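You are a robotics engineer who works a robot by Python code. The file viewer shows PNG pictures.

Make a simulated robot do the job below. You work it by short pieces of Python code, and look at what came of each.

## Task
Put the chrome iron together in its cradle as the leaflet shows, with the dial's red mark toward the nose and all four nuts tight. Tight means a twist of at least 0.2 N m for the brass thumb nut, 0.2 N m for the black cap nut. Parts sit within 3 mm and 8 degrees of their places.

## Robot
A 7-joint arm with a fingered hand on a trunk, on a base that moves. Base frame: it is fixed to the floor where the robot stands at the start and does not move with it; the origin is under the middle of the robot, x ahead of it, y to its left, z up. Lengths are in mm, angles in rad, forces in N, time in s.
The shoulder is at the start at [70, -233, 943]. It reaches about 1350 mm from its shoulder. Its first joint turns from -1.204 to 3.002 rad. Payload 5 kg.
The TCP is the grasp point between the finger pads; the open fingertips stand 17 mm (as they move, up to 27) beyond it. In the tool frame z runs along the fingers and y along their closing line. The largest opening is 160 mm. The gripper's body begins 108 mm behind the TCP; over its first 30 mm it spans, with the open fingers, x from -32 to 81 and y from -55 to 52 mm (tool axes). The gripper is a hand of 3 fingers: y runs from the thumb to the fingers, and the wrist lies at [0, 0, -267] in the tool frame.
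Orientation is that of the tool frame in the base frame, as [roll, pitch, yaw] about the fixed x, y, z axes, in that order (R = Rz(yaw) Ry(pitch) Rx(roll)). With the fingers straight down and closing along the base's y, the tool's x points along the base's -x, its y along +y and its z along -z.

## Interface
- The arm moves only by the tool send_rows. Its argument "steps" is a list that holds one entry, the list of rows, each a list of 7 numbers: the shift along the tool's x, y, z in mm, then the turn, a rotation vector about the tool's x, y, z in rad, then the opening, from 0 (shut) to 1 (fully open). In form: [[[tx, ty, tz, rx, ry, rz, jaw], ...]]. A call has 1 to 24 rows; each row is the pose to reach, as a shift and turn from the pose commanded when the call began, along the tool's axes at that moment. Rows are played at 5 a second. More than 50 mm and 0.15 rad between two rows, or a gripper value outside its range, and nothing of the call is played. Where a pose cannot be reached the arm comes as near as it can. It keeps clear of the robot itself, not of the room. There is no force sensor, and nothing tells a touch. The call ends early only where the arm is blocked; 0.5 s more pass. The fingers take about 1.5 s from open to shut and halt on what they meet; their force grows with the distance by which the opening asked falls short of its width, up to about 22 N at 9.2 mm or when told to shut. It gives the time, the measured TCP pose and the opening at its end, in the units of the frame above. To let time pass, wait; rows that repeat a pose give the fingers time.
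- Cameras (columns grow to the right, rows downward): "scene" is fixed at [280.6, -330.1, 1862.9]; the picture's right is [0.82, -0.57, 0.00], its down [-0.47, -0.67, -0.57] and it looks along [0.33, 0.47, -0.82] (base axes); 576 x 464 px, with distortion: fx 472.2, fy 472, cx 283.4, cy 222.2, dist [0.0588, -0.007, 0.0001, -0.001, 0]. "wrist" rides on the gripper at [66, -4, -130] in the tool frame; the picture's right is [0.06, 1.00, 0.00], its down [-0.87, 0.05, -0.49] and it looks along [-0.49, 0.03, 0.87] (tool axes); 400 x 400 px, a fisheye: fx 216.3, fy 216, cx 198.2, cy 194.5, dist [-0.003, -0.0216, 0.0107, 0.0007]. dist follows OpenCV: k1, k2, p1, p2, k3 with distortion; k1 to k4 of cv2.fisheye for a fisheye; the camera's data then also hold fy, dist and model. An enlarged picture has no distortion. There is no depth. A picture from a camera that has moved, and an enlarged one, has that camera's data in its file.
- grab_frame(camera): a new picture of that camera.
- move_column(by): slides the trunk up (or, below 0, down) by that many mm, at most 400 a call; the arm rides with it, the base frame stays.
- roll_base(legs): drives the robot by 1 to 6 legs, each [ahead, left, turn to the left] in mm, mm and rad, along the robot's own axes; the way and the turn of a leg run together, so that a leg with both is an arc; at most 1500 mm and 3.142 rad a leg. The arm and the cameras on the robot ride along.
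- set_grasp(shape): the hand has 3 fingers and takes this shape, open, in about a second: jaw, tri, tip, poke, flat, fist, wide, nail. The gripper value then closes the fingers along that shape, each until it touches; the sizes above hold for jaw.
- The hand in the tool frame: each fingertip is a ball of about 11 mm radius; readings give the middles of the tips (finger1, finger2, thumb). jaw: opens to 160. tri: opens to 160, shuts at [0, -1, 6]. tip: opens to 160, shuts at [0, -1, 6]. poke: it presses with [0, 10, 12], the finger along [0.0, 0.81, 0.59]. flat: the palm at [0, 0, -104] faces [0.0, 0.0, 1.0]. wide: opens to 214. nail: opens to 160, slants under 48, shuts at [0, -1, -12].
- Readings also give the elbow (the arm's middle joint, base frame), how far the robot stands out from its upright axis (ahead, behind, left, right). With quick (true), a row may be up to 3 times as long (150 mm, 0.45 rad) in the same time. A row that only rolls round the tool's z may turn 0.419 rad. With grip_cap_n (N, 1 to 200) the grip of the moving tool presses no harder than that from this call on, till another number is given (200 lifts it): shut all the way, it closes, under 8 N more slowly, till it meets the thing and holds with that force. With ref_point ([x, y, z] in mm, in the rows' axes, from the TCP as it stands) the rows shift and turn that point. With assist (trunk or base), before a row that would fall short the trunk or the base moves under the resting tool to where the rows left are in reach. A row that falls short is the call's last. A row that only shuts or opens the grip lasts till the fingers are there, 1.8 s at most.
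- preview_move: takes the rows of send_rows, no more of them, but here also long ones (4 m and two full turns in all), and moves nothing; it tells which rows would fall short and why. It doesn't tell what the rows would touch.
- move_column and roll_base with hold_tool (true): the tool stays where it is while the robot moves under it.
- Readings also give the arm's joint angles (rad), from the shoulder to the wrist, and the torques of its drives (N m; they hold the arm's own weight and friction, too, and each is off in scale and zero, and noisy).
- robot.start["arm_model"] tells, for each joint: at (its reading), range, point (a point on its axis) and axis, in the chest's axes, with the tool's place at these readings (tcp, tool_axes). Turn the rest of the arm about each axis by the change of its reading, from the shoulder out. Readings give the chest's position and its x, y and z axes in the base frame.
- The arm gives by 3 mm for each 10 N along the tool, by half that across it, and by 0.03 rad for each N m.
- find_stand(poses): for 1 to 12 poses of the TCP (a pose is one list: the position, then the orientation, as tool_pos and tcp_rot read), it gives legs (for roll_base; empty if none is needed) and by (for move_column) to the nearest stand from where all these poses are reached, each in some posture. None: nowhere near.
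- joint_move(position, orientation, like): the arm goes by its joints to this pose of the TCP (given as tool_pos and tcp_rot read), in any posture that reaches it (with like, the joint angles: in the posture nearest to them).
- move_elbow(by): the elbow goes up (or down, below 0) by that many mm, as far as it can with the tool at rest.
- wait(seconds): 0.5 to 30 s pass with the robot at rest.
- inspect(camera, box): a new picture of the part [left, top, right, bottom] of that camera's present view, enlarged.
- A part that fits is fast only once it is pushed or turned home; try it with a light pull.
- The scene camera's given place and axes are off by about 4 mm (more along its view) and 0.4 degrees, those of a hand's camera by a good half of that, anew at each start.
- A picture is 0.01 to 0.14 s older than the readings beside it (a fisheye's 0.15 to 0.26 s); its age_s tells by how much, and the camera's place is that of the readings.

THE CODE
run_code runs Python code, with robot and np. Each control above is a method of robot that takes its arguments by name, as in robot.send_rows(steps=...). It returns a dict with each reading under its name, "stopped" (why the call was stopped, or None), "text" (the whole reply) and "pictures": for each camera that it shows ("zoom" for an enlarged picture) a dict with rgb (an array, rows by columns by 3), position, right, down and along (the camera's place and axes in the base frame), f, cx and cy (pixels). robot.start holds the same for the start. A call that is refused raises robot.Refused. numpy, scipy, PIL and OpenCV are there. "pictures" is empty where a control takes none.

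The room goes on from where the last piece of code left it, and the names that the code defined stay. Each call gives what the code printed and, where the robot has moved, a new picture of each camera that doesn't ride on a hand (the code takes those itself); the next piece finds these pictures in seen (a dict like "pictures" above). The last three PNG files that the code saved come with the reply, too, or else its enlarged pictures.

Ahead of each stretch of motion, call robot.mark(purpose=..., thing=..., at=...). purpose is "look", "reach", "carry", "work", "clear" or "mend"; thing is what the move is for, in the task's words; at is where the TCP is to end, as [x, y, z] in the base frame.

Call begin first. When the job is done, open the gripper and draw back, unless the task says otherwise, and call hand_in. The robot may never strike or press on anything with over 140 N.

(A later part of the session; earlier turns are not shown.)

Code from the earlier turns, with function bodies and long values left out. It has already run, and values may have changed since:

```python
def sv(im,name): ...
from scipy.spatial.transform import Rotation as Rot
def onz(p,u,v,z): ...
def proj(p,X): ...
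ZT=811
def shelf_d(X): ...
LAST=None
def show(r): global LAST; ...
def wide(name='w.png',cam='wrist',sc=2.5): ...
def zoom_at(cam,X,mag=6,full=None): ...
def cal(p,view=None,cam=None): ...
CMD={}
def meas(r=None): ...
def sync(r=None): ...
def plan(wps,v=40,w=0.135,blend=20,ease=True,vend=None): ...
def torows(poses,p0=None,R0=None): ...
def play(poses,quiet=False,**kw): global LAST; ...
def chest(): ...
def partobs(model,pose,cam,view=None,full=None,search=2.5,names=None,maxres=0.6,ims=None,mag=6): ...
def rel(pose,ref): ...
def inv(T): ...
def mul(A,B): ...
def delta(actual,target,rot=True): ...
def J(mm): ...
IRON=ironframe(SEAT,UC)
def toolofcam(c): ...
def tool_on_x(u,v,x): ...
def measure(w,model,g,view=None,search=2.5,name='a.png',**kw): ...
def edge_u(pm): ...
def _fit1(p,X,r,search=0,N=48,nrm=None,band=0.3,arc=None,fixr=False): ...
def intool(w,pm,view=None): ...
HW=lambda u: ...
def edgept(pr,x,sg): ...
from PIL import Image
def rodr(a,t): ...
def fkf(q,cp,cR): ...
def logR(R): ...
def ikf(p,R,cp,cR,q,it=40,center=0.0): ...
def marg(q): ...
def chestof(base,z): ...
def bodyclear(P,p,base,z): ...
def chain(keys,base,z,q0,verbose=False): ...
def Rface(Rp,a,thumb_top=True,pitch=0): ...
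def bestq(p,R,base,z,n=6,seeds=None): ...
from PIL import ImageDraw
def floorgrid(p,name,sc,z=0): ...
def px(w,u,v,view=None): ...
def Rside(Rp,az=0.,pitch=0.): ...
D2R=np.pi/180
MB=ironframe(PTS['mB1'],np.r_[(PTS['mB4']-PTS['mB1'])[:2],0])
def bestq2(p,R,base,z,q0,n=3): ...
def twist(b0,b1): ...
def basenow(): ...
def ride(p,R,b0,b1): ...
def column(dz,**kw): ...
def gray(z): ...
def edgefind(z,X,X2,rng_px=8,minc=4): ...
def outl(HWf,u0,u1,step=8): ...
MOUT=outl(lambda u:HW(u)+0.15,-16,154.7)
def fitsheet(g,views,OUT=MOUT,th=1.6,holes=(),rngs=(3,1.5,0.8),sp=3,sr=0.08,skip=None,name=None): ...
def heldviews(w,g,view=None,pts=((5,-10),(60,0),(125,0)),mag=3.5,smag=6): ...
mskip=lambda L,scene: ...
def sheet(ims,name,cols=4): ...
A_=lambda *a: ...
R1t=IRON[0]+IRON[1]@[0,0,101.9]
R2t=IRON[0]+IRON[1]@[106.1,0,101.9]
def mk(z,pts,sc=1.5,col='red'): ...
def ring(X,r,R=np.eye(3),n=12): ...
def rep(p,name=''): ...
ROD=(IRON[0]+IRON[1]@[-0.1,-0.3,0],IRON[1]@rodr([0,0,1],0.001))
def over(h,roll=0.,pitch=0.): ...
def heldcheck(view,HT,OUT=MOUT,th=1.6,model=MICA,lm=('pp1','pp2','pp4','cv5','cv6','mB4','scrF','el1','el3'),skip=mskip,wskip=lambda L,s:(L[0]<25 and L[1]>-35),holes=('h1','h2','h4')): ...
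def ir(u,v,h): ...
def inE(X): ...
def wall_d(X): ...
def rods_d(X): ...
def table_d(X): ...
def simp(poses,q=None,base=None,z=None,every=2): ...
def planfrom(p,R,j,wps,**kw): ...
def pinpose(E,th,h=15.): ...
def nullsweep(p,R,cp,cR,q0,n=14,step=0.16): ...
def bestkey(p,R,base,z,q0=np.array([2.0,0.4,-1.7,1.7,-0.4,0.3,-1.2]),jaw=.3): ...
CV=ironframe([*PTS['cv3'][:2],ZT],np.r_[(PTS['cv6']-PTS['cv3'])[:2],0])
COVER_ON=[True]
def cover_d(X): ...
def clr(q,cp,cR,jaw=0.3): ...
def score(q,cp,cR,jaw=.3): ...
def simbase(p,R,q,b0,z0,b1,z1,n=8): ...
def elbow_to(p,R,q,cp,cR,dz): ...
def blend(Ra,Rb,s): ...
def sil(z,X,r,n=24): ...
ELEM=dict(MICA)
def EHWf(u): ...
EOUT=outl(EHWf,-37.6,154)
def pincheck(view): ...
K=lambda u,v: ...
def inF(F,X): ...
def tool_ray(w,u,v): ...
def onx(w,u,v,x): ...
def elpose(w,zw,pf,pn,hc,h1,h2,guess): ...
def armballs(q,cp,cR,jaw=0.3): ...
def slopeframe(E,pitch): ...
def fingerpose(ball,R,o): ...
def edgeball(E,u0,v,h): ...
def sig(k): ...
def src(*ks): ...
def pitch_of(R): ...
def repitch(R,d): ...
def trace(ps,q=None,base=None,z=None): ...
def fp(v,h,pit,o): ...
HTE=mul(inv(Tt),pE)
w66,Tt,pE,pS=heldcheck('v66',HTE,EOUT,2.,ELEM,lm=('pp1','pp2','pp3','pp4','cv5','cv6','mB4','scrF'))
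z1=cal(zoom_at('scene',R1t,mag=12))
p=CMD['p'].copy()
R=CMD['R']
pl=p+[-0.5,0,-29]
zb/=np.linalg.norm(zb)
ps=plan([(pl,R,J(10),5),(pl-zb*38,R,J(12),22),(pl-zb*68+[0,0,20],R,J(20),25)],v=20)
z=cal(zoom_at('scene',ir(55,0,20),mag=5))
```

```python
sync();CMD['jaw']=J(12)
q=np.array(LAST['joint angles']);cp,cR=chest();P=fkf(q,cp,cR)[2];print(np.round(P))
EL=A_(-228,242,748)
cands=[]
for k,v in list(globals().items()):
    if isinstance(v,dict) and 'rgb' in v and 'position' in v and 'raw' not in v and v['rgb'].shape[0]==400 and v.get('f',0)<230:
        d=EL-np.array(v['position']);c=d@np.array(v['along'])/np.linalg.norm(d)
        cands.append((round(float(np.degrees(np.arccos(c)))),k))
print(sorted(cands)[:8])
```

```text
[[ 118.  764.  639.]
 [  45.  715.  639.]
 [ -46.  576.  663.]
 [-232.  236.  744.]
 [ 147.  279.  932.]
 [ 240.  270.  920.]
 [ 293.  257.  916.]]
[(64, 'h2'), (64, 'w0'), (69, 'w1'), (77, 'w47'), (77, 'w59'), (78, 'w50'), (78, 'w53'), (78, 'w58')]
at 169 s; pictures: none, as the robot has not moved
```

```python
ims=[]
for k in ('w0','w1','w47'):
    p=globals()[k];im=Image.fromarray(p['rgb']).resize((640,640),Image.LANCZOS);d=ImageDraw.Draw(im);print(k,np.round(p['position']),np.round(p['along'],2))
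    for X,c in ((EL,'red'),(EL*[1,1,0],'blue'),(A_(-245,460,500),'green'),(A_(-165,1090,500),'yellow')):
        u,v=(np.array(proj(p,X))+.5)*1.6;d.ellipse([u-4,v-4,u+4,v+4],fill=c)
    ims.append(np.array(im))
sheet(ims,'a.png',3)
s_=wide('s.png','scene',2)
print(proj(s_,EL),proj(s_,P[2]),proj(s_,P[4]))
print(LAST['text'])
```

```text
w0 [ 200.  396. 1389.] [ 0.49  0.03 -0.87]
w1 [ 473.  594. 1390.] [ 0.41 -0.26 -0.87]
w47 [795. 147. 975.] [-0.11 -0.58 -0.81]
[-77.48 459.28] [ -9.11 306.83] [ 64.6  309.39]
clock: 168.0
tool_pos: [501.2, 210.1, 898.3]
tcp_rot: [-1.641, -0.04, -1.793]
opening: 11.4
shape: jaw
fingertips: [[14.5, 14.9, 6.1], [-15.5, 13.8, 5.4], [0.0, -16.7, 4.3]]
joint angles: [1.95, 1.145, -1.272, 2.183, -0.623, -0.134, -1.114]
joint torques: [33.23, -7.28, 19.7, -8.69, 2.14, -0.93, -0.22]
elbow: [-228.3, 241.7, 748.3]
joints allow a turn about the tool's z of: [4.189, -1.92]
trunk travel left (down, up): [-31.0, 909.0]
robot x, y, heading: [202.2, 910.1, -0.976]
stands out: [778.0, 280.0, 280.0, 823.0]
chest position: [199.9, 902.2, 639.6]
chest axes: [[0.5592, -0.829, -0.0034], [0.829, 0.5592, 0.0058], [-0.0029, -0.0061, 1.0]]
stopped in row 3: the arm was blocked; the commanded pose is now the measured one
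at 169 s; pictures: a.png, s.png
```

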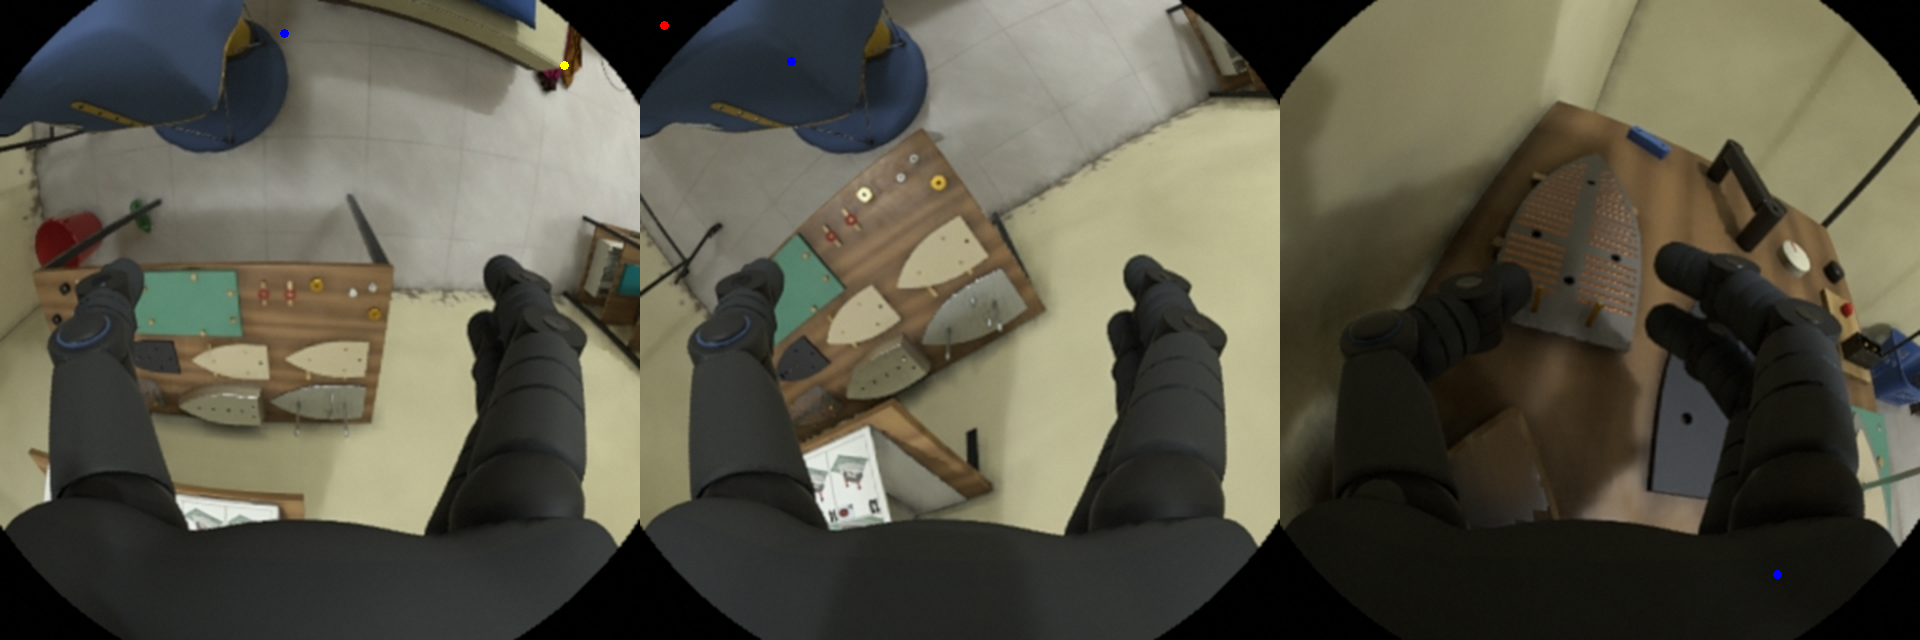

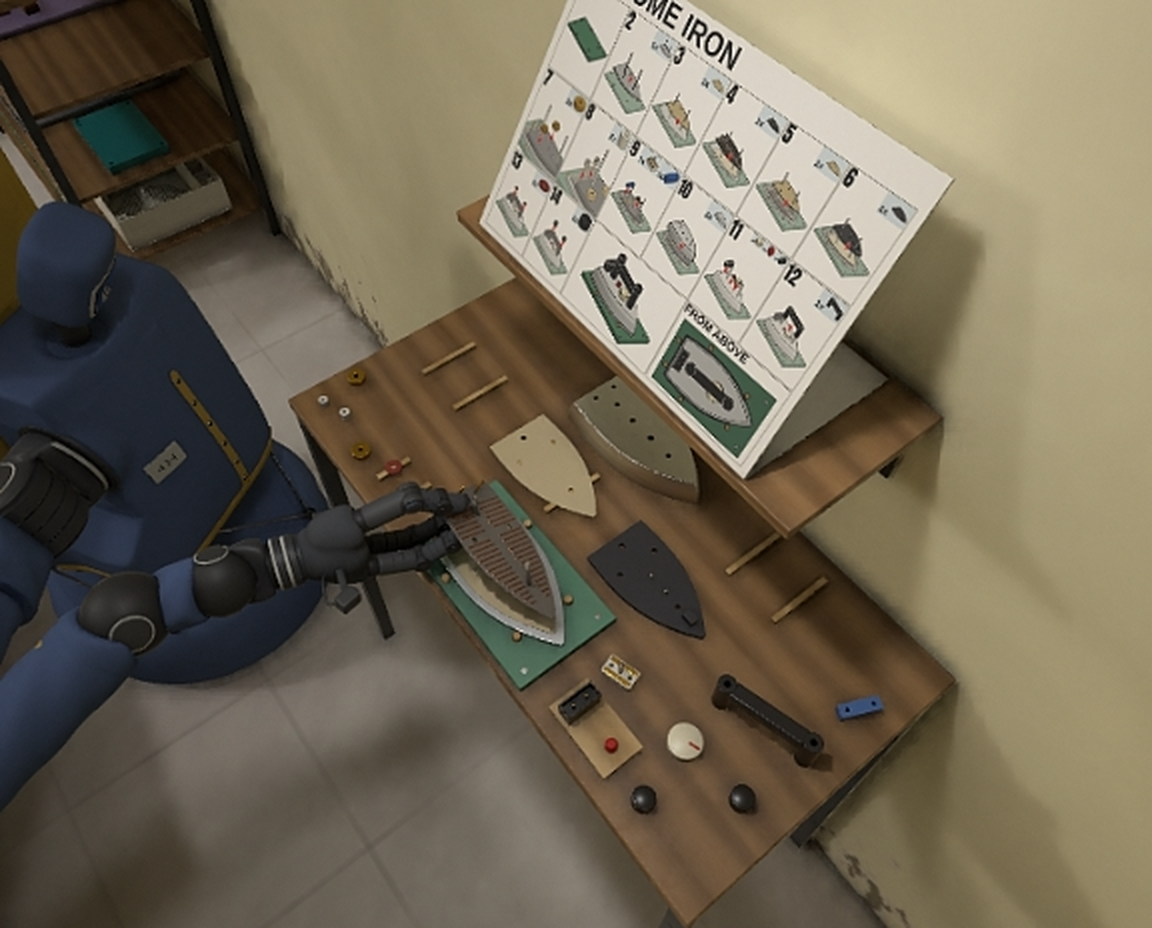

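```python
p,R=meas();b=basenow();z=639.6
q=ikf(p,R,cp,cR,q)[0]
for dz in (-40,30,60,100,150,200):
    qq=elbow_to(p,R,q,cp,cR,dz);print('elbow',dz,fkf(qq,cp,cR)[2][3].round(),qq,int(100*marg(qq).min()))
for b1,z1 in (([215,950,-.976],z),([230,1000,-.976],z),([260,980,-.976],z),([230,1000,-.8],z),([202,910,-.8],z),([202,910,-.976],z+100),([202,910,-.976],z+200)):
    out=[]
    for s in (0.25,.5,1):
        bb=b+(np.array(b1)-b)*s;qq=simbase(p,R,q,b,z,bb,z+(z1-z)*s);out.append(fkf(qq,*chestof(bb,z+(z1-z)*s))[2][3].round())
    print(b1,z1,out,qq,int(100*marg(qq).min()))
print(fkf(simbase(p,R,q,b,z,b,z),*chestof(b,z))[2][3])
```

```text
elbow -40 [-206.  215.  703.] [ 1.74  1.1  -1.01  2.18 -0.74 -0.16 -1.14] 33
elbow 30 [-246.  252.  773.] [ 2.12  1.16 -1.49  2.19 -0.53 -0.13 -1.09] 32
elbow 60 [-257.  268.  801.] [ 2.28  1.16 -1.69  2.19 -0.45 -0.12 -1.07] 32
elbow 100 [-268.  294.  843.] [ 2.5   1.13 -1.97  2.19 -0.34 -0.11 -1.05] 32
elbow 150 [-273.  326.  893.] [ 2.71  1.07 -2.26  2.19 -0.2  -0.1  -1.01] 25
elbow 200 [-269.  360.  943.] [ 2.87  0.99 -2.49  2.19 -0.06 -0.1  -0.97] 7
[215, 950, -0.976] 639.6 [array([-232.,  257.,  741.]), array([-232.,  268.,  738.]), array([-230.,  290.,  733.])] [ 1.91  1.18 -1.28  2.11 -0.58 -0.06 -1.19] 40
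[230, 1000, -0.976] 639.6 [array([-232.,  270.,  737.]), array([-230.,  295.,  733.]), array([-223.,  343.,  725.])] [ 1.89  1.2  -1.29  2.03 -0.55  0.02 -1.26] 48
[260, 980, -0.976] 639.6 [array([-231.,  269.,  736.]), array([-229.,  293.,  730.]), array([-220.,  340.,  719.])] [ 1.9   1.26 -1.28  2.08 -0.56  0.03 -1.24] 43
[230, 1000, -0.8] 639.6 [array([-228.,  265.,  731.]), array([-222.,  285.,  718.]), array([-207.,  327.,  694.])] [ 1.94  1.42 -1.27  2.09 -0.64  0.02 -1.25] 42
[202, 910, -0.8] 639.6 [array([-229.,  240.,  736.]), array([-224.,  235.,  729.]), array([-213.,  225.,  712.])] [ 1.99  1.36 -1.25  2.24 -0.71 -0.12 -1.1 ] 27
[202, 910, -0.976] 739.6 [array([-239.,  247.,  757.]), array([-245.,  248.,  771.]), array([-256.,  252.,  800.])] [ 1.8   1.22 -1.34  2.27 -0.46 -0.22 -1.24] 24
[202, 910, -0.976] 839.6 [array([-245.,  249.,  771.]), array([-256.,  252.,  800.]), array([-272.,  259.,  860.])] [ 1.64  1.26 -1.41  2.32 -0.27 -0.28 -1.42] 18
[-232.59  245.36  743.23]
at 169 s; pictures: none, as the robot has not moved
```

```python
q67=np.array([2.05,1.14,-1.39,2.16,-0.6,-0.12,-1.11])
cp0,cR0=chestof([201.8,910.4,-0.976],639)
p67,R67,P67,_=fkf(q67,cp0,cR0)
qq=q67.copy()
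for s in np.linspace(0,1,6)[1:]: qq=ikf(p67+s*A_(-.5,0,-29),R67,cp0,cR0,qq)[0]
qb1=np.array([2.002,1.152,-1.36,2.173,-0.571,-0.138,-1.122]);qb2=np.array(LAST['joint angles'])
print('target1',qq,'dq',qb1-qq,'elbow',fkf(qq,cp0,cR0)[2][3],fkf(qb1,cp0,cR0)[2][3],P67[3])
p1,R1,_,_=fkf(qb1,cp0,cR0);qq=qb1.copy()
for s in np.linspace(0,1,6)[1:]: qq=ikf(p1-s*zb*30,R1,cp0,cR0,qq)[0]
print('target2',qq,'dq',qb2-qq,'elbow',fkf(qq,cp0,cR0)[2][3],fkf(qb2,cp0,cR0)[2][3])
pp_,RR,P,A=fkf(qb2,cp0,cR0)
for i in range(3): print(i,np.cross(A[i],P[3]-P[i]).round())
print(robot.start['joint torques'],robot.start['joint angles'])
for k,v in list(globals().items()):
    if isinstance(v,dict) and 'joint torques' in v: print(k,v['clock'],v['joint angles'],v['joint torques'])
```

```text
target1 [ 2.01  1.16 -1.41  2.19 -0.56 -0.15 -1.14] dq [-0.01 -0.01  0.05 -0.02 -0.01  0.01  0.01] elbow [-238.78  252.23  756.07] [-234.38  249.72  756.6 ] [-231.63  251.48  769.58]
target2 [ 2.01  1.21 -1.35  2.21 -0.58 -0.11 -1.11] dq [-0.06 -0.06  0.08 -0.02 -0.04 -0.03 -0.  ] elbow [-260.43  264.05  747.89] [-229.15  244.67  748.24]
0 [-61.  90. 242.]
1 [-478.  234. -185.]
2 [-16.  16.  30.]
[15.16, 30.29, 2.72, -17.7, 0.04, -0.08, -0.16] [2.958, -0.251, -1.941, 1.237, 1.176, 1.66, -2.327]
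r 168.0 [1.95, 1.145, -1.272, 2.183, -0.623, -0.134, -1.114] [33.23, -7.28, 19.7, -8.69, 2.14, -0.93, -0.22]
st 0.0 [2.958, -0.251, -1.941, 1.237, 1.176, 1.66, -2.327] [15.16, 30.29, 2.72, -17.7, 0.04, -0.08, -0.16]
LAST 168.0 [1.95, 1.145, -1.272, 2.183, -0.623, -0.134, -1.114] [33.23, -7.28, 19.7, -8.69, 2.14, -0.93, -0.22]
at 169 s; pictures: none, as the robot has not moved
```

```python
def clr(q,cp,cR,jaw=0.3):
    X,r=armballs(q,cp,cR,jaw);d=dict(shelf=int((shelf_d(X)-r).min()),wall=int((wall_d(X)-r).min()),rods=int((rods_d(X)-r).min()),table=int((table_d(X)-r).min()))
    d['back']=int((X[:,0]-r+297-np.clip(X[:,1]-300,0,900)*0.12).min())
    if COVER_ON[0]: d['cover']=int((cover_d(X)-r).min())
    return d
def score(q,cp,cR,jaw=.3):
    c=clr(q,cp,cR,jaw);return min(100*marg(q).min()+8,c['shelf'],c['wall']+10,c['rods'],c['table']+15,c.get('cover',99)+20,c['back']-20)
for dz in (-60,-100,-130,-160):
    qq=elbow_to(p,R,q,cp,cR,dz);print('elbow',dz,fkf(qq,cp,cR)[2][3].round(),qq,int(100*marg(qq).min()),clr(qq,cp,cR))
qq=elbow_to(p,R,q,cp,cR,-130)
ps=plan([(p-zb*38,R,J(12),22),(p-zb*55+[0,0,20],R,J(20),25)],v=20);_=simp(ps,qq,every=1)
```

```text
elbow -60 [-190.  206.  683.] [ 1.65  1.07 -0.88  2.18 -0.8  -0.17 -1.16] 33 {'shelf': 242, 'wall': 395, 'rods': 69, 'table': 21, 'back': 38, 'cover': 273}
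elbow -100 [-153.  188.  643.] [ 1.5   0.99 -0.66  2.17 -0.94 -0.19 -1.19] 33 {'shelf': 242, 'wall': 395, 'rods': 69, 'table': 21, 'back': 76, 'cover': 273}
elbow -130 [-117.  177.  613.] [ 1.42  0.92 -0.51  2.17 -1.05 -0.21 -1.21] 34 {'shelf': 242, 'wall': 395, 'rods': 69, 'table': 21, 'back': 111, 'cover': 273}
elbow -160 [-75. 168. 584.] [ 1.35  0.83 -0.38  2.16 -1.17 -0.24 -1.23] 29 {'shelf': 242, 'wall': 395, 'rods': 69, 'table': 21, 'back': 154, 'cover': 273}
0 [491. 212. 898.] [ 1.41  0.94 -0.5   2.18 -1.05 -0.2  -1.2 ] {'shelf': 257, 'wall': 405, 'rods': 74, 'table': 33, 'back': 101, 'cover': 283, 'm': 33} [-128.  180.  613.]
1 [471. 217. 898.] [ 1.4   0.97 -0.48  2.2  -1.05 -0.17 -1.18] {'shelf': 272, 'wall': 425, 'rods': 93, 'table': 40, 'back': 81, 'cover': 303, 'm': 30} [-148.  187.  612.]
2 [455. 220. 909.] [ 1.42  1.   -0.46  2.21 -1.06 -0.14 -1.16] {'shelf': 279, 'wall': 441, 'rods': 113, 'table': 58, 'back': 69, 'cover': 321, 'm': 30} [-159.  191.  619.]
3 [448. 222. 918.] [ 1.43  1.   -0.45  2.2  -1.07 -0.12 -1.15] {'shelf': 280, 'wall': 448, 'rods': 123, 'table': 68, 'back': 66, 'cover': 329, 'm': 30} [-163.  192.  625.]
worst {'shelf': 257, 'wall': 405, 'rods': 74, 'table': 33, 'back': 66, 'cover': 283, 'm': 30}
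at 169 s; pictures: none, as the robot has not moved
```

```python
robot.mark(purpose='mend',thing='heating element',at=[float(x) for x in p])
r=show(robot.move_elbow(by=-120));print(r['text'][-400:]);print(r['joint torques'])
w69=wide('b.png')
z=cal(zoom_at('scene',ir(55,0,20),mag=5));sv(z['rgb'],'c.png')
```

```text
t 171.0 pos [504.5, 210.5, 899.3] rot [-1.643, -0.042, -1.795] open 11.1 stopped None
  q [ 1.51  0.98 -0.65  2.16 -0.96 -0.19 -1.18] elbow [-141.4, 190.8, 643.0] base [202.1, 910.0, -0.978] chest z 632.1 shelf: 541.0 461.0 272.0
.515, 0.976, -0.648, 2.162, -0.965, -0.192, -1.18]
joint torques: [38.58, 1.06, 16.6, -6.83, 3.95, -0.96, -0.31]
elbow: [-141.4, 190.8, 643.0]
trunk travel left (down, up): [-31.0, 909.0]
robot x, y, heading: [202.1, 910.0, -0.978]
stands out: [778.0, 280.0, 280.0, 789.0]
chest position: [201.0, 903.4, 632.1]
chest axes: [[0.558, -0.8298, -0.0037], [0.8298, 0.558, 0.0048], [-0.0019, -0.0058, 1.0]]
[38.58, 1.06, 16.6, -6.83, 3.95, -0.96, -0.31]
at 171 s; pictures: scene, b.png, c.png
```

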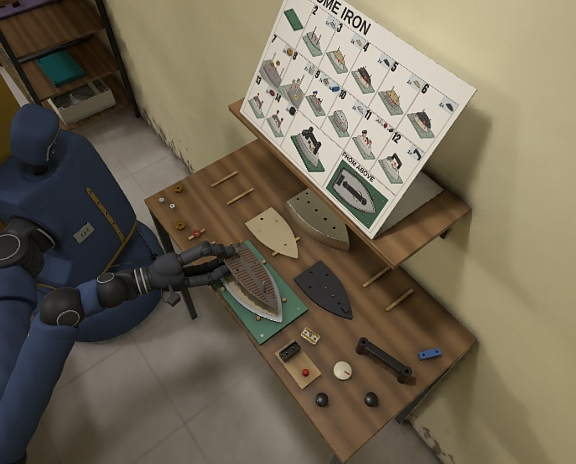

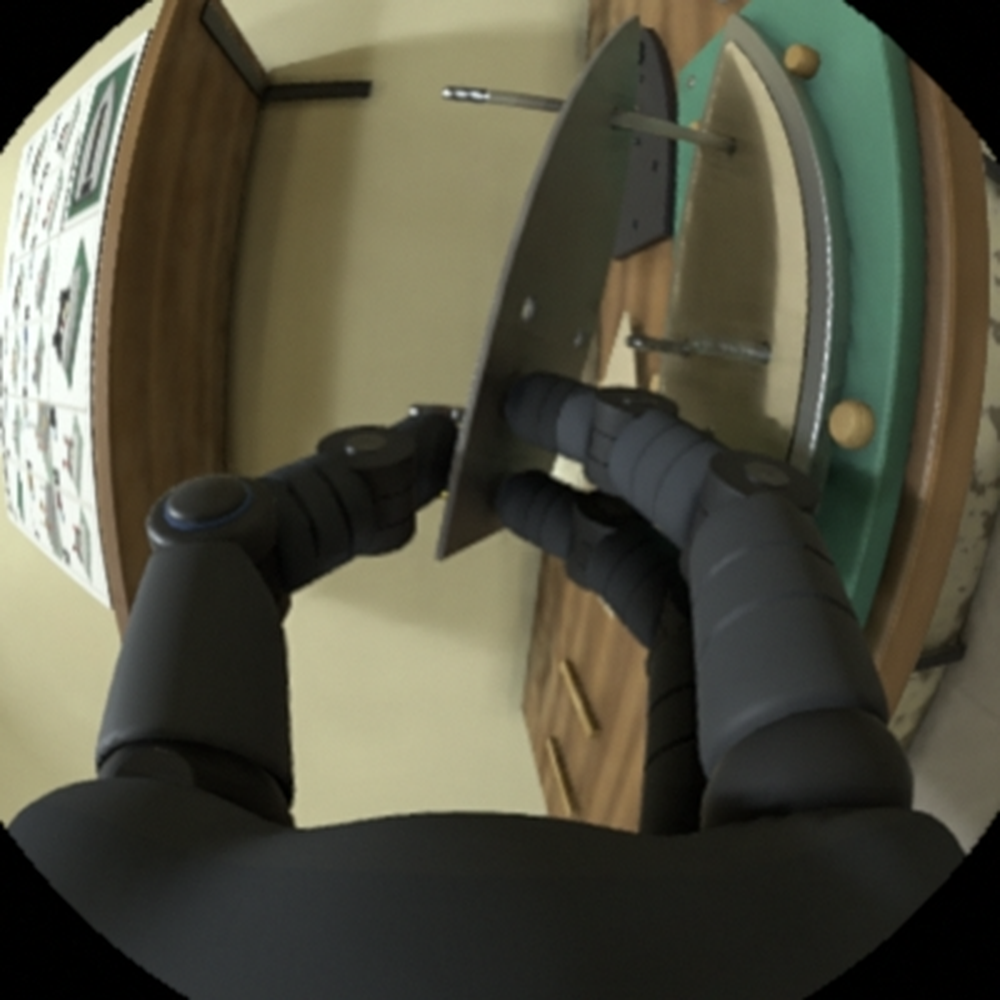

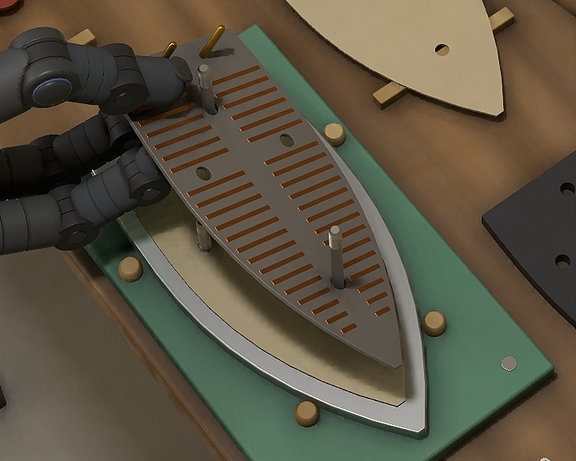

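```python
def okr(r): return not r['stopped']
def play(poses,quiet=False,**kw):
    global LAST
    nch=int(np.ceil(len(poses)/24));sz=int(np.ceil(len(poses)/nch))
    for i in range(0,len(poses),sz):
        ch=poses[i:i+sz];r=robot.send_rows(steps=[torows(ch)],**kw);LAST=r
        CMD['p'],CMD['R'],CMD['jaw']=np.array(ch[-1][0]),ch[-1][1],ch[-1][2]
        p,R=meas(r);err=p-CMD['p'];ea=Rot.from_matrix(R@CMD['R'].T).as_rotvec()
        if r['stopped'] or np.linalg.norm(err)>12:
            print('!!',r['text']);show(r);print('err',err)
            if r['stopped'] and 'measured one' in r['stopped']: sync(r)
            raise RuntimeError('move stopped or fell short')
    if not quiet: show(r);print('  err',err,np.degrees(ea),clr(np.array(r['joint angles']),*chest()))
    return r
robot.mark(purpose='clear',thing='heating element',at=[447,222,895])
p=CMD['p'].copy();R=CMD['R'];print(p)
ps=plan([(p+[0,-3,-20],R,J(9),10),(p+[0,-3,-21]-zb*38,R,J(10),20),(p+[0,-3,-5]-zb*56,R,J(18),22)],v=20)
_=simp(ps,every=0)
r=play(ps+[ps[-1]])
w70=wide('b.png')
z=cal(zoom_at('scene',ir(55,0,20),mag=5));sv(z['rgb'],'c.png')
```

```text
[501.2 210.1 898.3]
worst {'shelf': 252, 'wall': 395, 'rods': 59, 'table': 14, 'back': 22, 'cover': 272, 'm': 28}
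t 173.3 pos [450.9, 221.8, 892.3] rot [-1.643, -0.042, -1.795] open 18.0 stopped None
  q [ 1.48  1.09 -0.59  2.23 -0.95 -0.12 -1.15] elbow [-198.3, 212.6, 636.1] base [202.1, 910.0, -0.978] chest z 632.1 shelf: 594.0 512.0 311.0
  err [ 4.35  2.48 -1.  ] [-0.09  0.14 -0.12] {'shelf': 287, 'wall': 447, 'rods': 117, 'table': 48, 'back': 27, 'cover': 327}
at 173 s; pictures: scene, b.png, c.png
```

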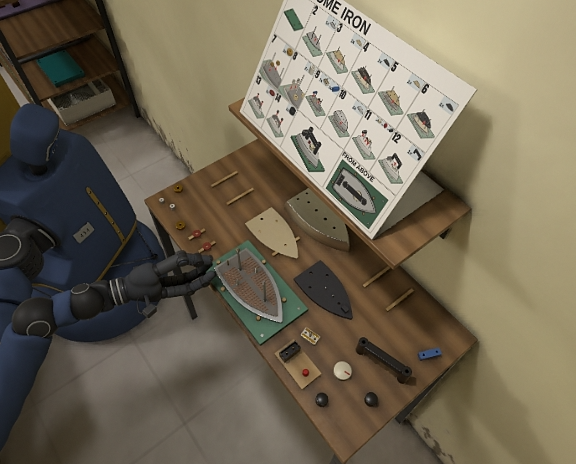

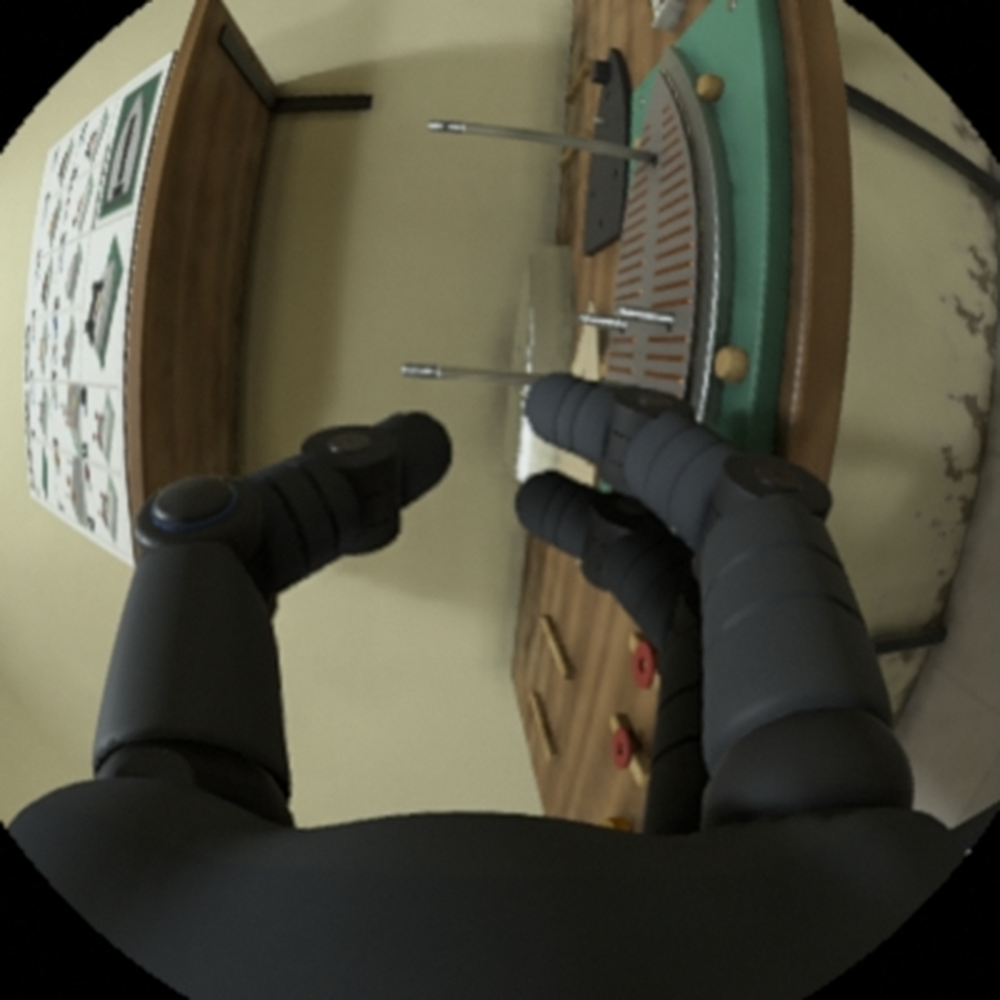

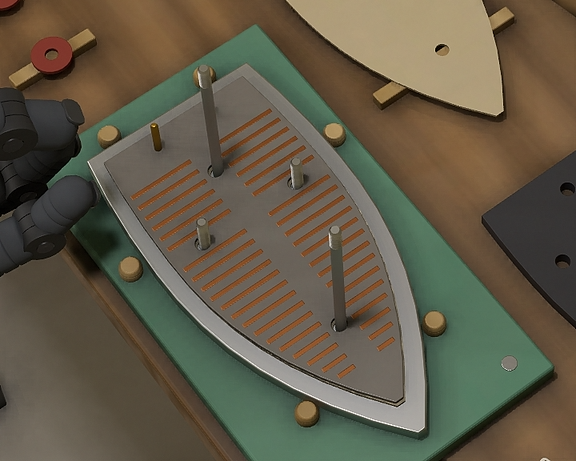

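```python
g=over(3.6)
V=[cal(zoom_at('scene',g[0]+g[1]@[u,0,0],mag=8)) for u in (10,100)]
ob=partobs(ELEM,g,'scene',search=1.5,mag=12)
sheet([mk(z,[g[0]+g[1]@L for L,T,N in EOUT]+[g[0]+g[1]@[-27.9,s*16,23] for s in (1,-1)]) for z in V],'a.png',2)
zB=cal(zoom_at('scene',MB[0]+MB[1]@[60,0,0],mag=5));print(MB)
sheet([mk(zB,[MB[0]+MB[1]@L for L,T,N in MOUT],sc=2)],'b.png',1)
def zbox(box): return robot.inspect(camera='scene',box=box)['pictures']['zoom']['rgb']
sheet([zbox(b) for b in ([362,68,434,126],[398,84,470,142],[250,42,322,100],[272,62,344,120],[295,72,367,130],[318,88,390,146])],'c.png',3)
```

```text
(array([661.28, 309.88, 809.27]), array([[ 0.05,  1.  ,  0.  ],
       [-1.  ,  0.05,  0.  ],
       [ 0.  , -0.  ,  1.  ]]))
at 173 s; pictures: a.png, b.png, c.png
```

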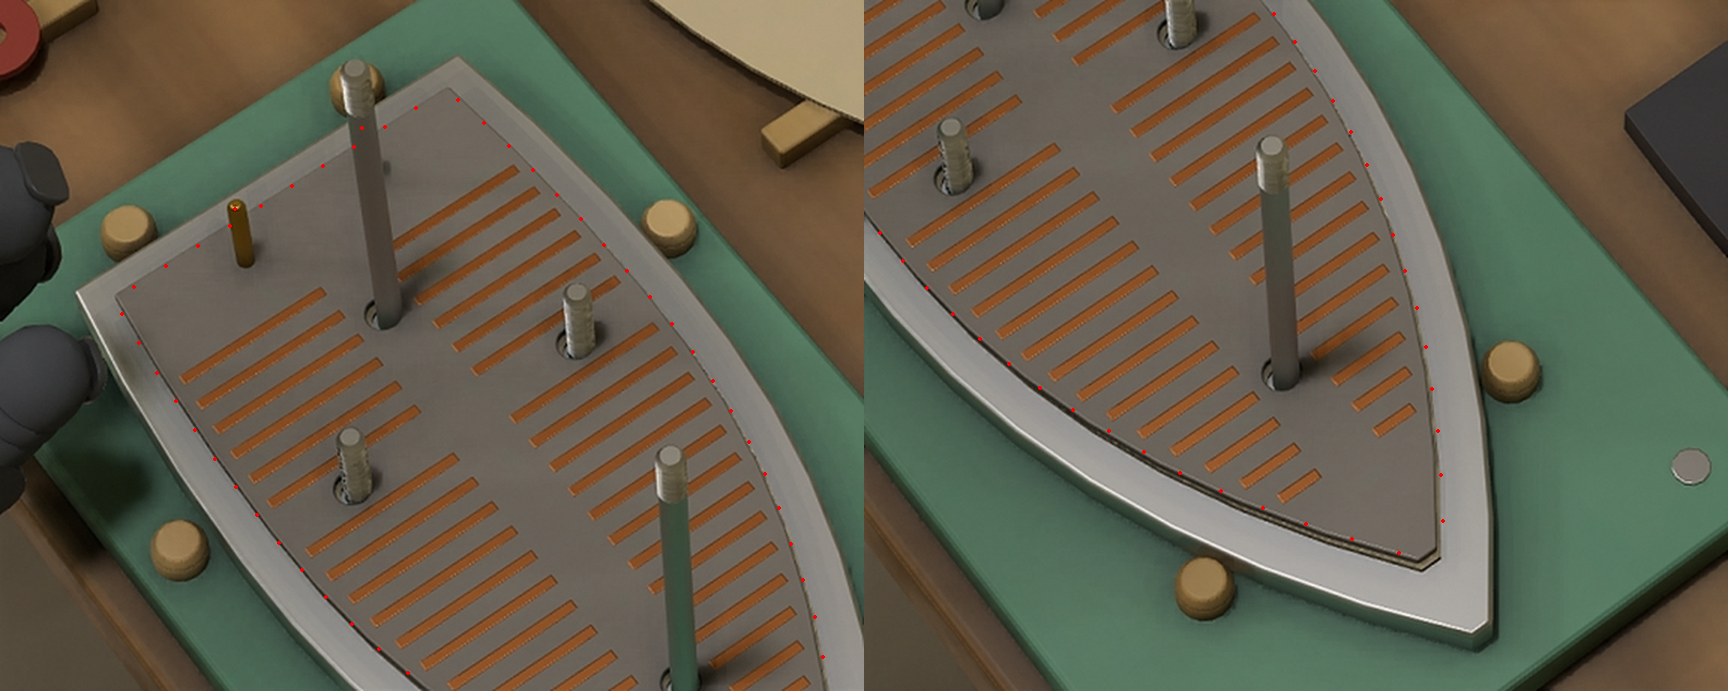

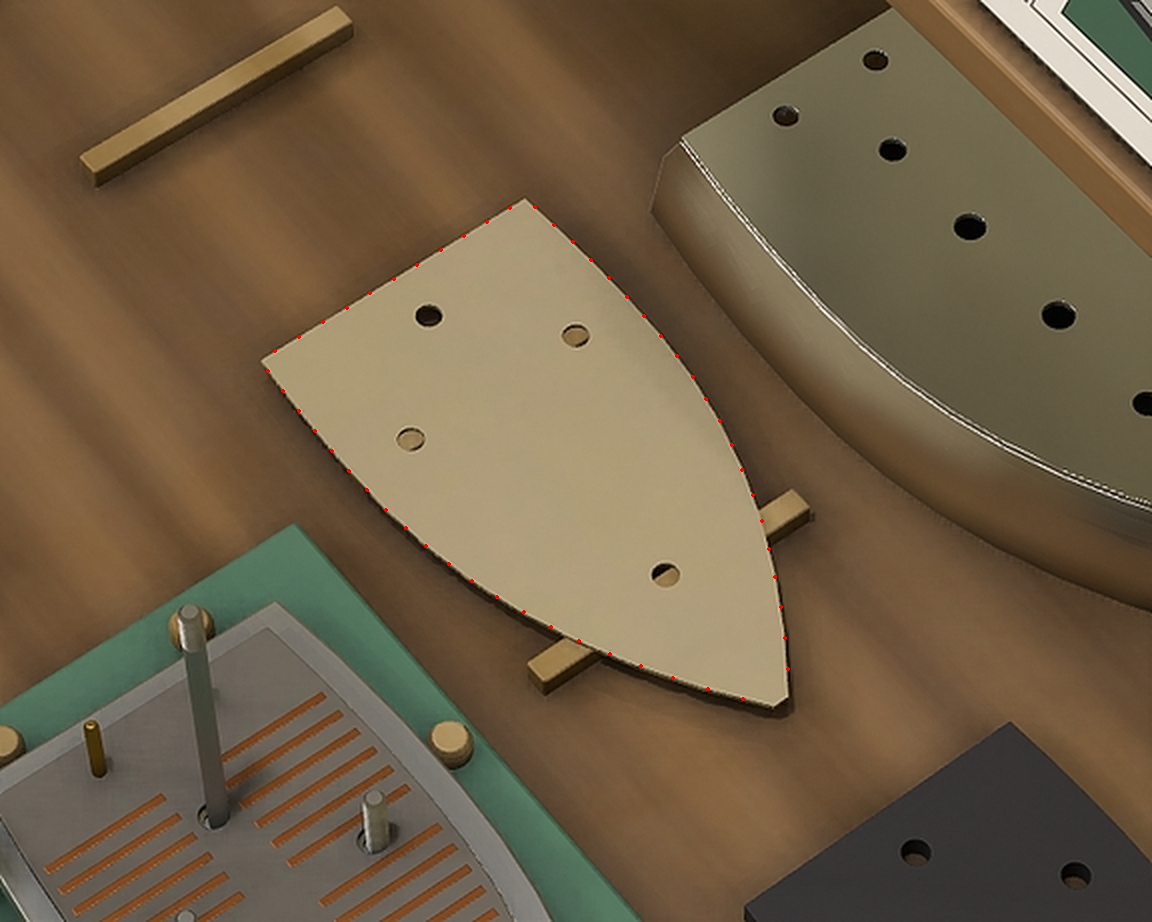

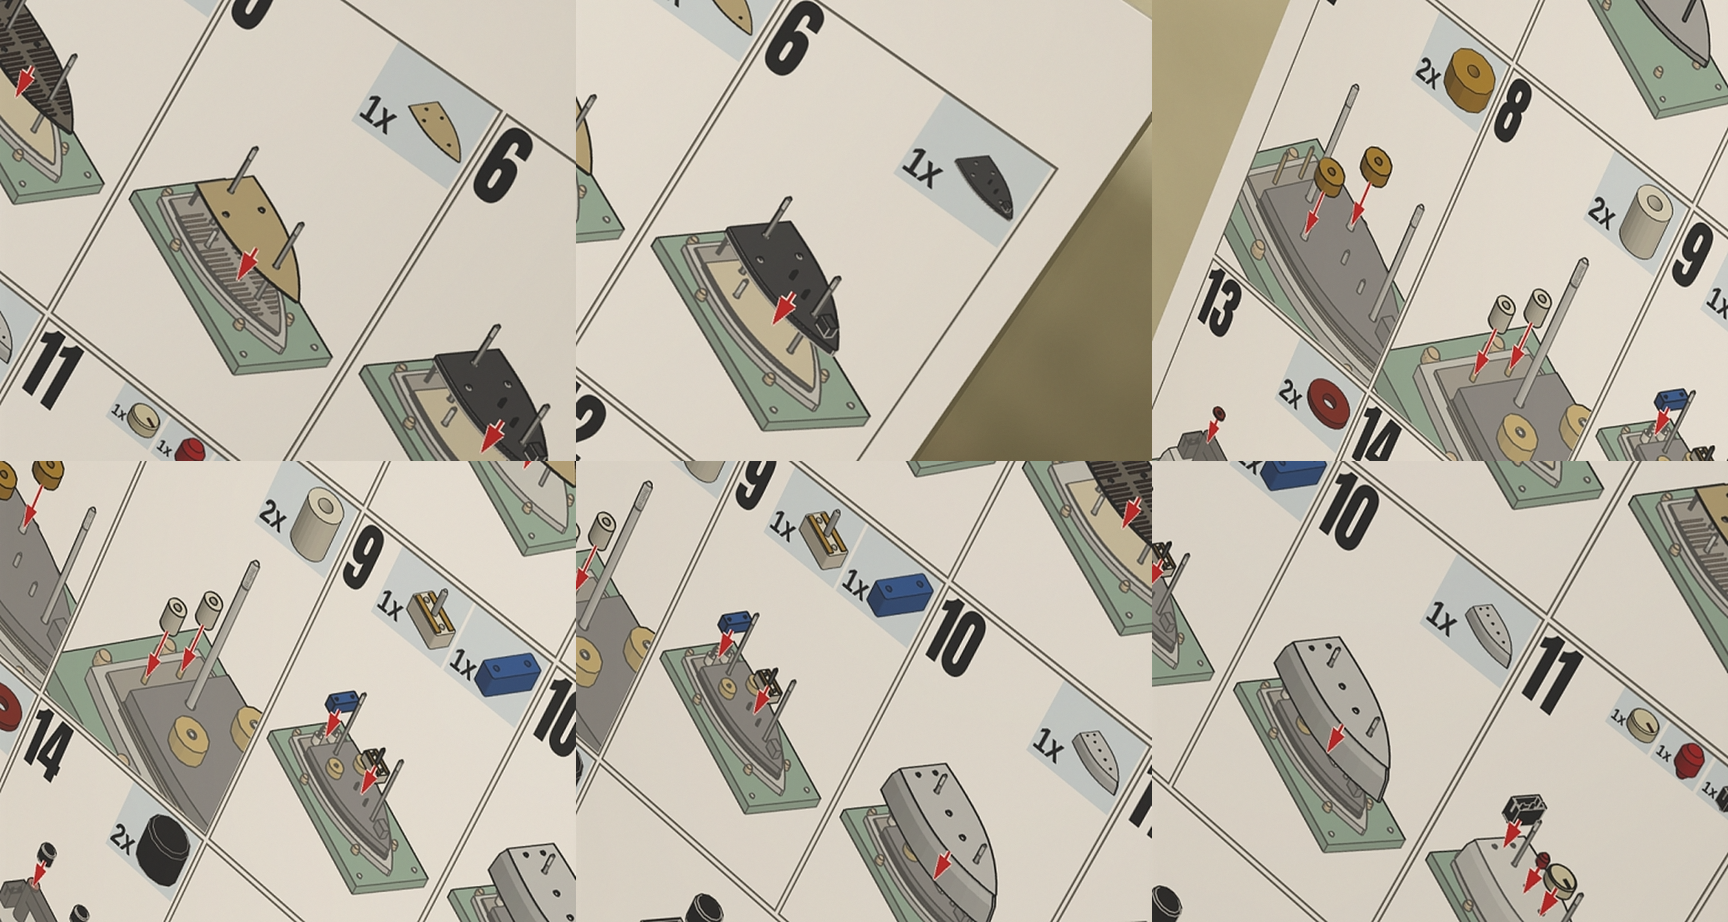

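```python
print([ (k,np.round(inF(MB,onz(zB,(u+.5)/2-.5,(v+.5)/2-.5,ZT+h)),1)) for k,u,v,h in (('far end top a',793,490,8),('far end top b',809,507,8),('near end top a',529,659,8),('near end top b',544,675,8),('near end foot',546,692,0),('cover foot heel',651,211,0),('cover foot',740,335,0),('cover foot',850,450,0),('cover foot',1000,550,0),('A stick',81,157,8),('A stick',95,171,8),('A stick',338,7,8),('A stick',352,22,8))])
print(rel(CV,MB))
ims=[]
for X in (MB[0]+MB[1]@[110,45,-2],MB[0]+MB[1]@[30,47,-2],MB[0]+MB[1]@[30,-47,-2],MB[0]+MB[1]@[50,70,-9]):
    z=cal(zoom_at('scene',X,mag=16));ims.append(mk(z,[MB[0]+MB[1]@[u,v,-1.6] for u in (26,34,106,114) for v in (-45,45)]+[MB[0]+MB[1]@[u,v,-9.6] for u in range(10,100,10) for v in (70,)],sc=1))
sheet(ims,'a.png',2)
```

```text
[('far end top a', array([104.7,  44.2,  -1.7])), ('far end top b', array([111.6,  44.1,  -1.7])), ('near end top a', array([103.8, -43.6,  -1.7])), ('near end top b', array([110.1, -43.5,  -1.7])), ('near end foot', array([110.6, -43.4,  -9.7])), ('cover foot heel', array([ 3.3, 74.8, -9.7])), ('cover foot', array([52. , 68.1, -9.7])), ('cover foot', array([100.1,  68.1,  -9.7])), ('cover foot', array([149.5,  79.5,  -9.7])), ('A stick', array([-104.6,  -44.5,   -1.7])), ('A stick', array([-98.1, -44.1,  -1.7])), ('A stick', array([-104.8,   44.4,   -1.7])), ('A stick', array([-97.8,  44.4,  -1.7]))]
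(array([ 49.58, 122.47,  -9.65]), array([0., 0., 0.]))
at 173 s; pictures: a.png
```

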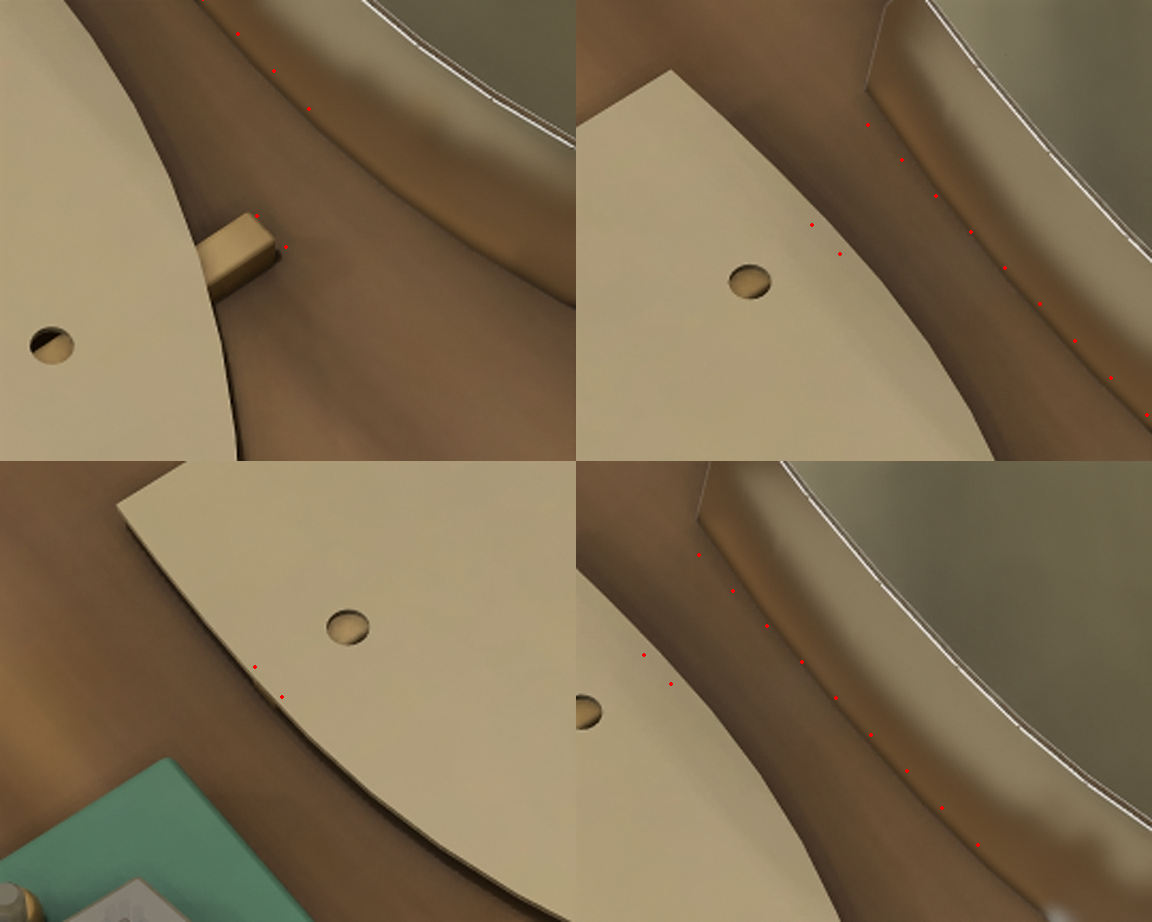

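```python
def mb(u,v,h): X=MB[0]+MB[1]@[u,v,0];X[2]=ZT+h;return X
def Rh(th,lam,az=0): return Rside(MB[1],az*D2R,(90-th)*D2R)@rodr([0,1,0],lam*D2R)
def by_thumb(X,R,o): return X-R@A_(0,-o/2-12,5)
def by_f2(X,R,o): return X-R@A_(-15,o/2+10.8,6)
def balls(p,R,o): return [p+R@A_(*L) for L in ([15,o/2+10.8,6],[-15,o/2+10.8,6],[0,-o/2-12,5])]
def bmb(p,R,o): return [np.round(inF(MB,X)+[0,0,MB[0][2]-ZT],1) for X in balls(p,R,o)]
qs=np.array([2.2,0.3,-1.9,1.3,-1.0,0.5,-1.7])
Kp=[]
for lam in (22,28,34):
    R=Rh(0,lam);Kp.append((by_thumb(mb(42,54,18),R,66),R))
R=Rh(48,0,-10);K3_=(fingerpose(mb(42,2,28),R,10),R)
R=Rside(ROD[1],-10*D2R,3*D2R);K5_=(ir(42,-26,60),R);K6_=(ir(35,-85,65),R)
for bx,by in ((200,910),(215,1000),(230,1100),(350,1000),(350,1100)):
  for hd in (-0.8,-1.0,-1.25):
    for zc in (630,760):
        s=[bestkey(p,R,[bx,by,hd],zc,q0=qs,jaw=.4)[0] for p,R in Kp+[K3_,K5_,K6_]]
        print(bx,by,hd,zc,np.round(s))
```

```text
200 910 -0.8 630 [-3. 13. 22. 23. 15. 39.]
200 910 -0.8 760 [-17.   4.  26.  23.  15. -94.]
200 910 -1.0 630 [ 0. 15. 27. 23. 15. 52.]
200 910 -1.0 760 [-12.   6.  28.  23.  15.  42.]
200 910 -1.25 630 [ 2.  9. 10. 23. 15. 41.]
200 910 -1.25 760 [-7.  6. 14. 23. 15. 46.]
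215 1000 -0.8 630 [-7.  8. 20. 23. 15. 44.]
215 1000 -0.8 760 [-18   1  24  23  15 -85]
215 1000 -1.0 630 [ 0. 15. 26. 23. 15. 53.]
215 1000 -1.0 760 [-12.   6.  26.  23.  15.  42.]
215 1000 -1.25 630 [ 2. 10. 13. 23. 15. 54.]
215 1000 -1.25 760 [-6.  7. 18. 23. 15. 55.]
230 1100 -0.8 630 [-8.  4. 18. 23. 15. 51.]
230 1100 -0.8 760 [-21   0  21  23  15 -12]
230 1100 -1.0 630 [-3. 11. 24. 23. 15. 49.]
230 1100 -1.0 760 [-12.   4.  24.  23.  15.  55.]
230 1100 -1.25 630 [ 1.  8. 13. 23. 15. 54.]
230 1100 -1.25 760 [-4.  9. 21. 23. 15. 51.]
350 1000 -0.8 630 [-12.   7.  16.  23.  15.  24.]
350 1000 -0.8 760 [-23  -2  21  23  15  16]
350 1000 -1.0 630 [-5. 10. 25. 23. 15. 52.]
350 1000 -1.0 760 [-20   2  23  23  15  -2]
350 1000 -1.25 630 [-1. 15. 33. 23. 15. 59.]
350 1000 -1.25 760 [-14   5  28  23  15  46]
350 1100 -0.8 630 [-14.   2.  15.  23.  15.  33.]
350 1100 -0.8 760 [-26  -3  18  23  15  13]
350 1100 -1.0 630 [-6.  9. 25. 23. 15. 62.]
350 1100 -1.0 760 [-18.   1.  21.  23.  15.  53.]
350 1100 -1.25 630 [-1 13 32 23 15 59]
350 1100 -1.25 760 [-12.   6.  28.  23.  15.  55.]
at 173 s; pictures: none, as the robot has not moved
```

```python
lam=32
R1_=Rh(8,lam);o1=66
pS0=by_f2(mb(48,-62,11.5),R1_,o1);print(bmb(pS0,R1_,o1))
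b=basenow();z=632
for q in nullsweep(pS0,R1_,*chestof(b,z),qs,n=20): print(q,clr(q,*chestof(b,z),.4),int(100*marg(q).min()),fkf(q,*chestof(b,z))[2][3].round())
wT=[(A_(470,270,930),blend(CMD['R'],R1_,.2),J(30)),(A_(590,290,915),blend(CMD['R'],R1_,.7),J(55)),(pS0+[0,10,25],R1_,J(o1)),(pS0,R1_,J(o1),12)]
ps=plan(wT,v=40);q1=simp(ps,every=2)
```

```text
[array([ 73.4, -64.2,  27.3]), array([ 48. , -62. ,  11.5]), array([60.2, 24.7, 32.6])]
[ 2.7   0.13 -2.18  1.59 -1.24  0.54 -1.27] {'shelf': 33, 'wall': 142, 'rods': 55, 'table': 44, 'back': 255, 'cover': 46} 22 [ 157.  488. 1132.]
[ 2.59  0.18 -2.    1.56 -1.43  0.42 -1.33] {'shelf': 28, 'wall': 142, 'rods': 55, 'table': 44, 'back': 258, 'cover': 46} 3 [ 161.  433. 1101.]
[ 2.47  0.22 -1.81  1.53 -1.6   0.3  -1.37] {'shelf': 22, 'wall': 142, 'rods': 55, 'table': 44, 'back': 264, 'cover': 46} -13 [ 172.  383. 1063.]
[ 2.8   0.06 -2.34  1.62 -1.03  0.63 -1.19] {'shelf': 36, 'wall': 142, 'rods': 55, 'table': 44, 'back': 254, 'cover': 46} 16 [ 161.  546. 1154.]
[ 2.89 -0.03 -2.5   1.65 -0.81  0.71 -1.09] {'shelf': 36, 'wall': 142, 'rods': 55, 'table': 44, 'back': 256, 'cover': 46} 6 [ 172.  603. 1168.]
[ 2.95 -0.11 -2.64  1.67 -0.58  0.76 -0.98] {'shelf': 36, 'wall': 142, 'rods': 55, 'table': 44, 'back': 259, 'cover': 46} -7 [ 190.  657. 1173.]
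0 [452. 231. 902.] [ 1.56  1.05 -0.61  2.21 -1.05 -0.1  -1.12] {'shelf': 279, 'wall': 439, 'rods': 114, 'table': 57, 'back': 45, 'cover': 326, 'm': 30} [-183.  203.  656.]
2 [479. 271. 929.] [ 1.86  0.86 -0.74  2.12 -1.41 -0.05 -1.03] {'shelf': 218, 'wall': 391, 'rods': 122, 'table': 80, 'back': 134, 'cover': 317, 'm': 5} [-95. 188. 766.]
4 [523. 279. 923.] [ 2.02  0.69 -0.89  1.98 -1.62 -0.02 -1.07] {'shelf': 163, 'wall': 324, 'rods': 97, 'table': 83, 'back': 218, 'cover': 262, 'm': -15} [-10. 200. 847.]
6 [568. 286. 918.] [ 2.15  0.51 -1.05  1.8  -1.77  0.01 -1.14] {'shelf': 126, 'wall': 256, 'rods': 79, 'table': 95, 'back': 241, 'cover': 206, 'm': -30} [ 69. 234. 921.]
8 [607. 281. 896.] [ 2.3   0.38 -1.34  1.64 -1.77  0.11 -1.25] {'shelf': 102, 'wall': 196, 'rods': 66, 'table': 90, 'back': 252, 'cover': 144, 'm': -30} [117. 292. 994.]
10 [640. 263. 859.] [ 2.39  0.22 -1.61  1.48 -1.77  0.2  -1.39] {'shelf': 23, 'wall': 146, 'rods': 62, 'table': 70, 'back': 269, 'cover': 73, 'm': -30} [ 183.  350. 1036.]
12 [644. 254. 836.] [ 2.37  0.22 -1.63  1.49 -1.76  0.19 -1.39] {'shelf': 17, 'wall': 141, 'rods': 57, 'table': 49, 'back': 271, 'cover': 50, 'm': -29} [ 190.  345. 1028.]
13 [644. 251. 830.] [ 2.37  0.22 -1.63  1.5  -1.75  0.18 -1.38] {'shelf': 16, 'wall': 141, 'rods': 55, 'table': 44, 'back': 271, 'cover': 46, 'm': -28} [ 190.  342. 1026.]
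worst {'shelf': 15, 'wall': 141, 'rods': 55, 'table': 44, 'back': 45, 'cover': 46, 'm': -30}
at 173 s; pictures: none, as the robot has not moved
```

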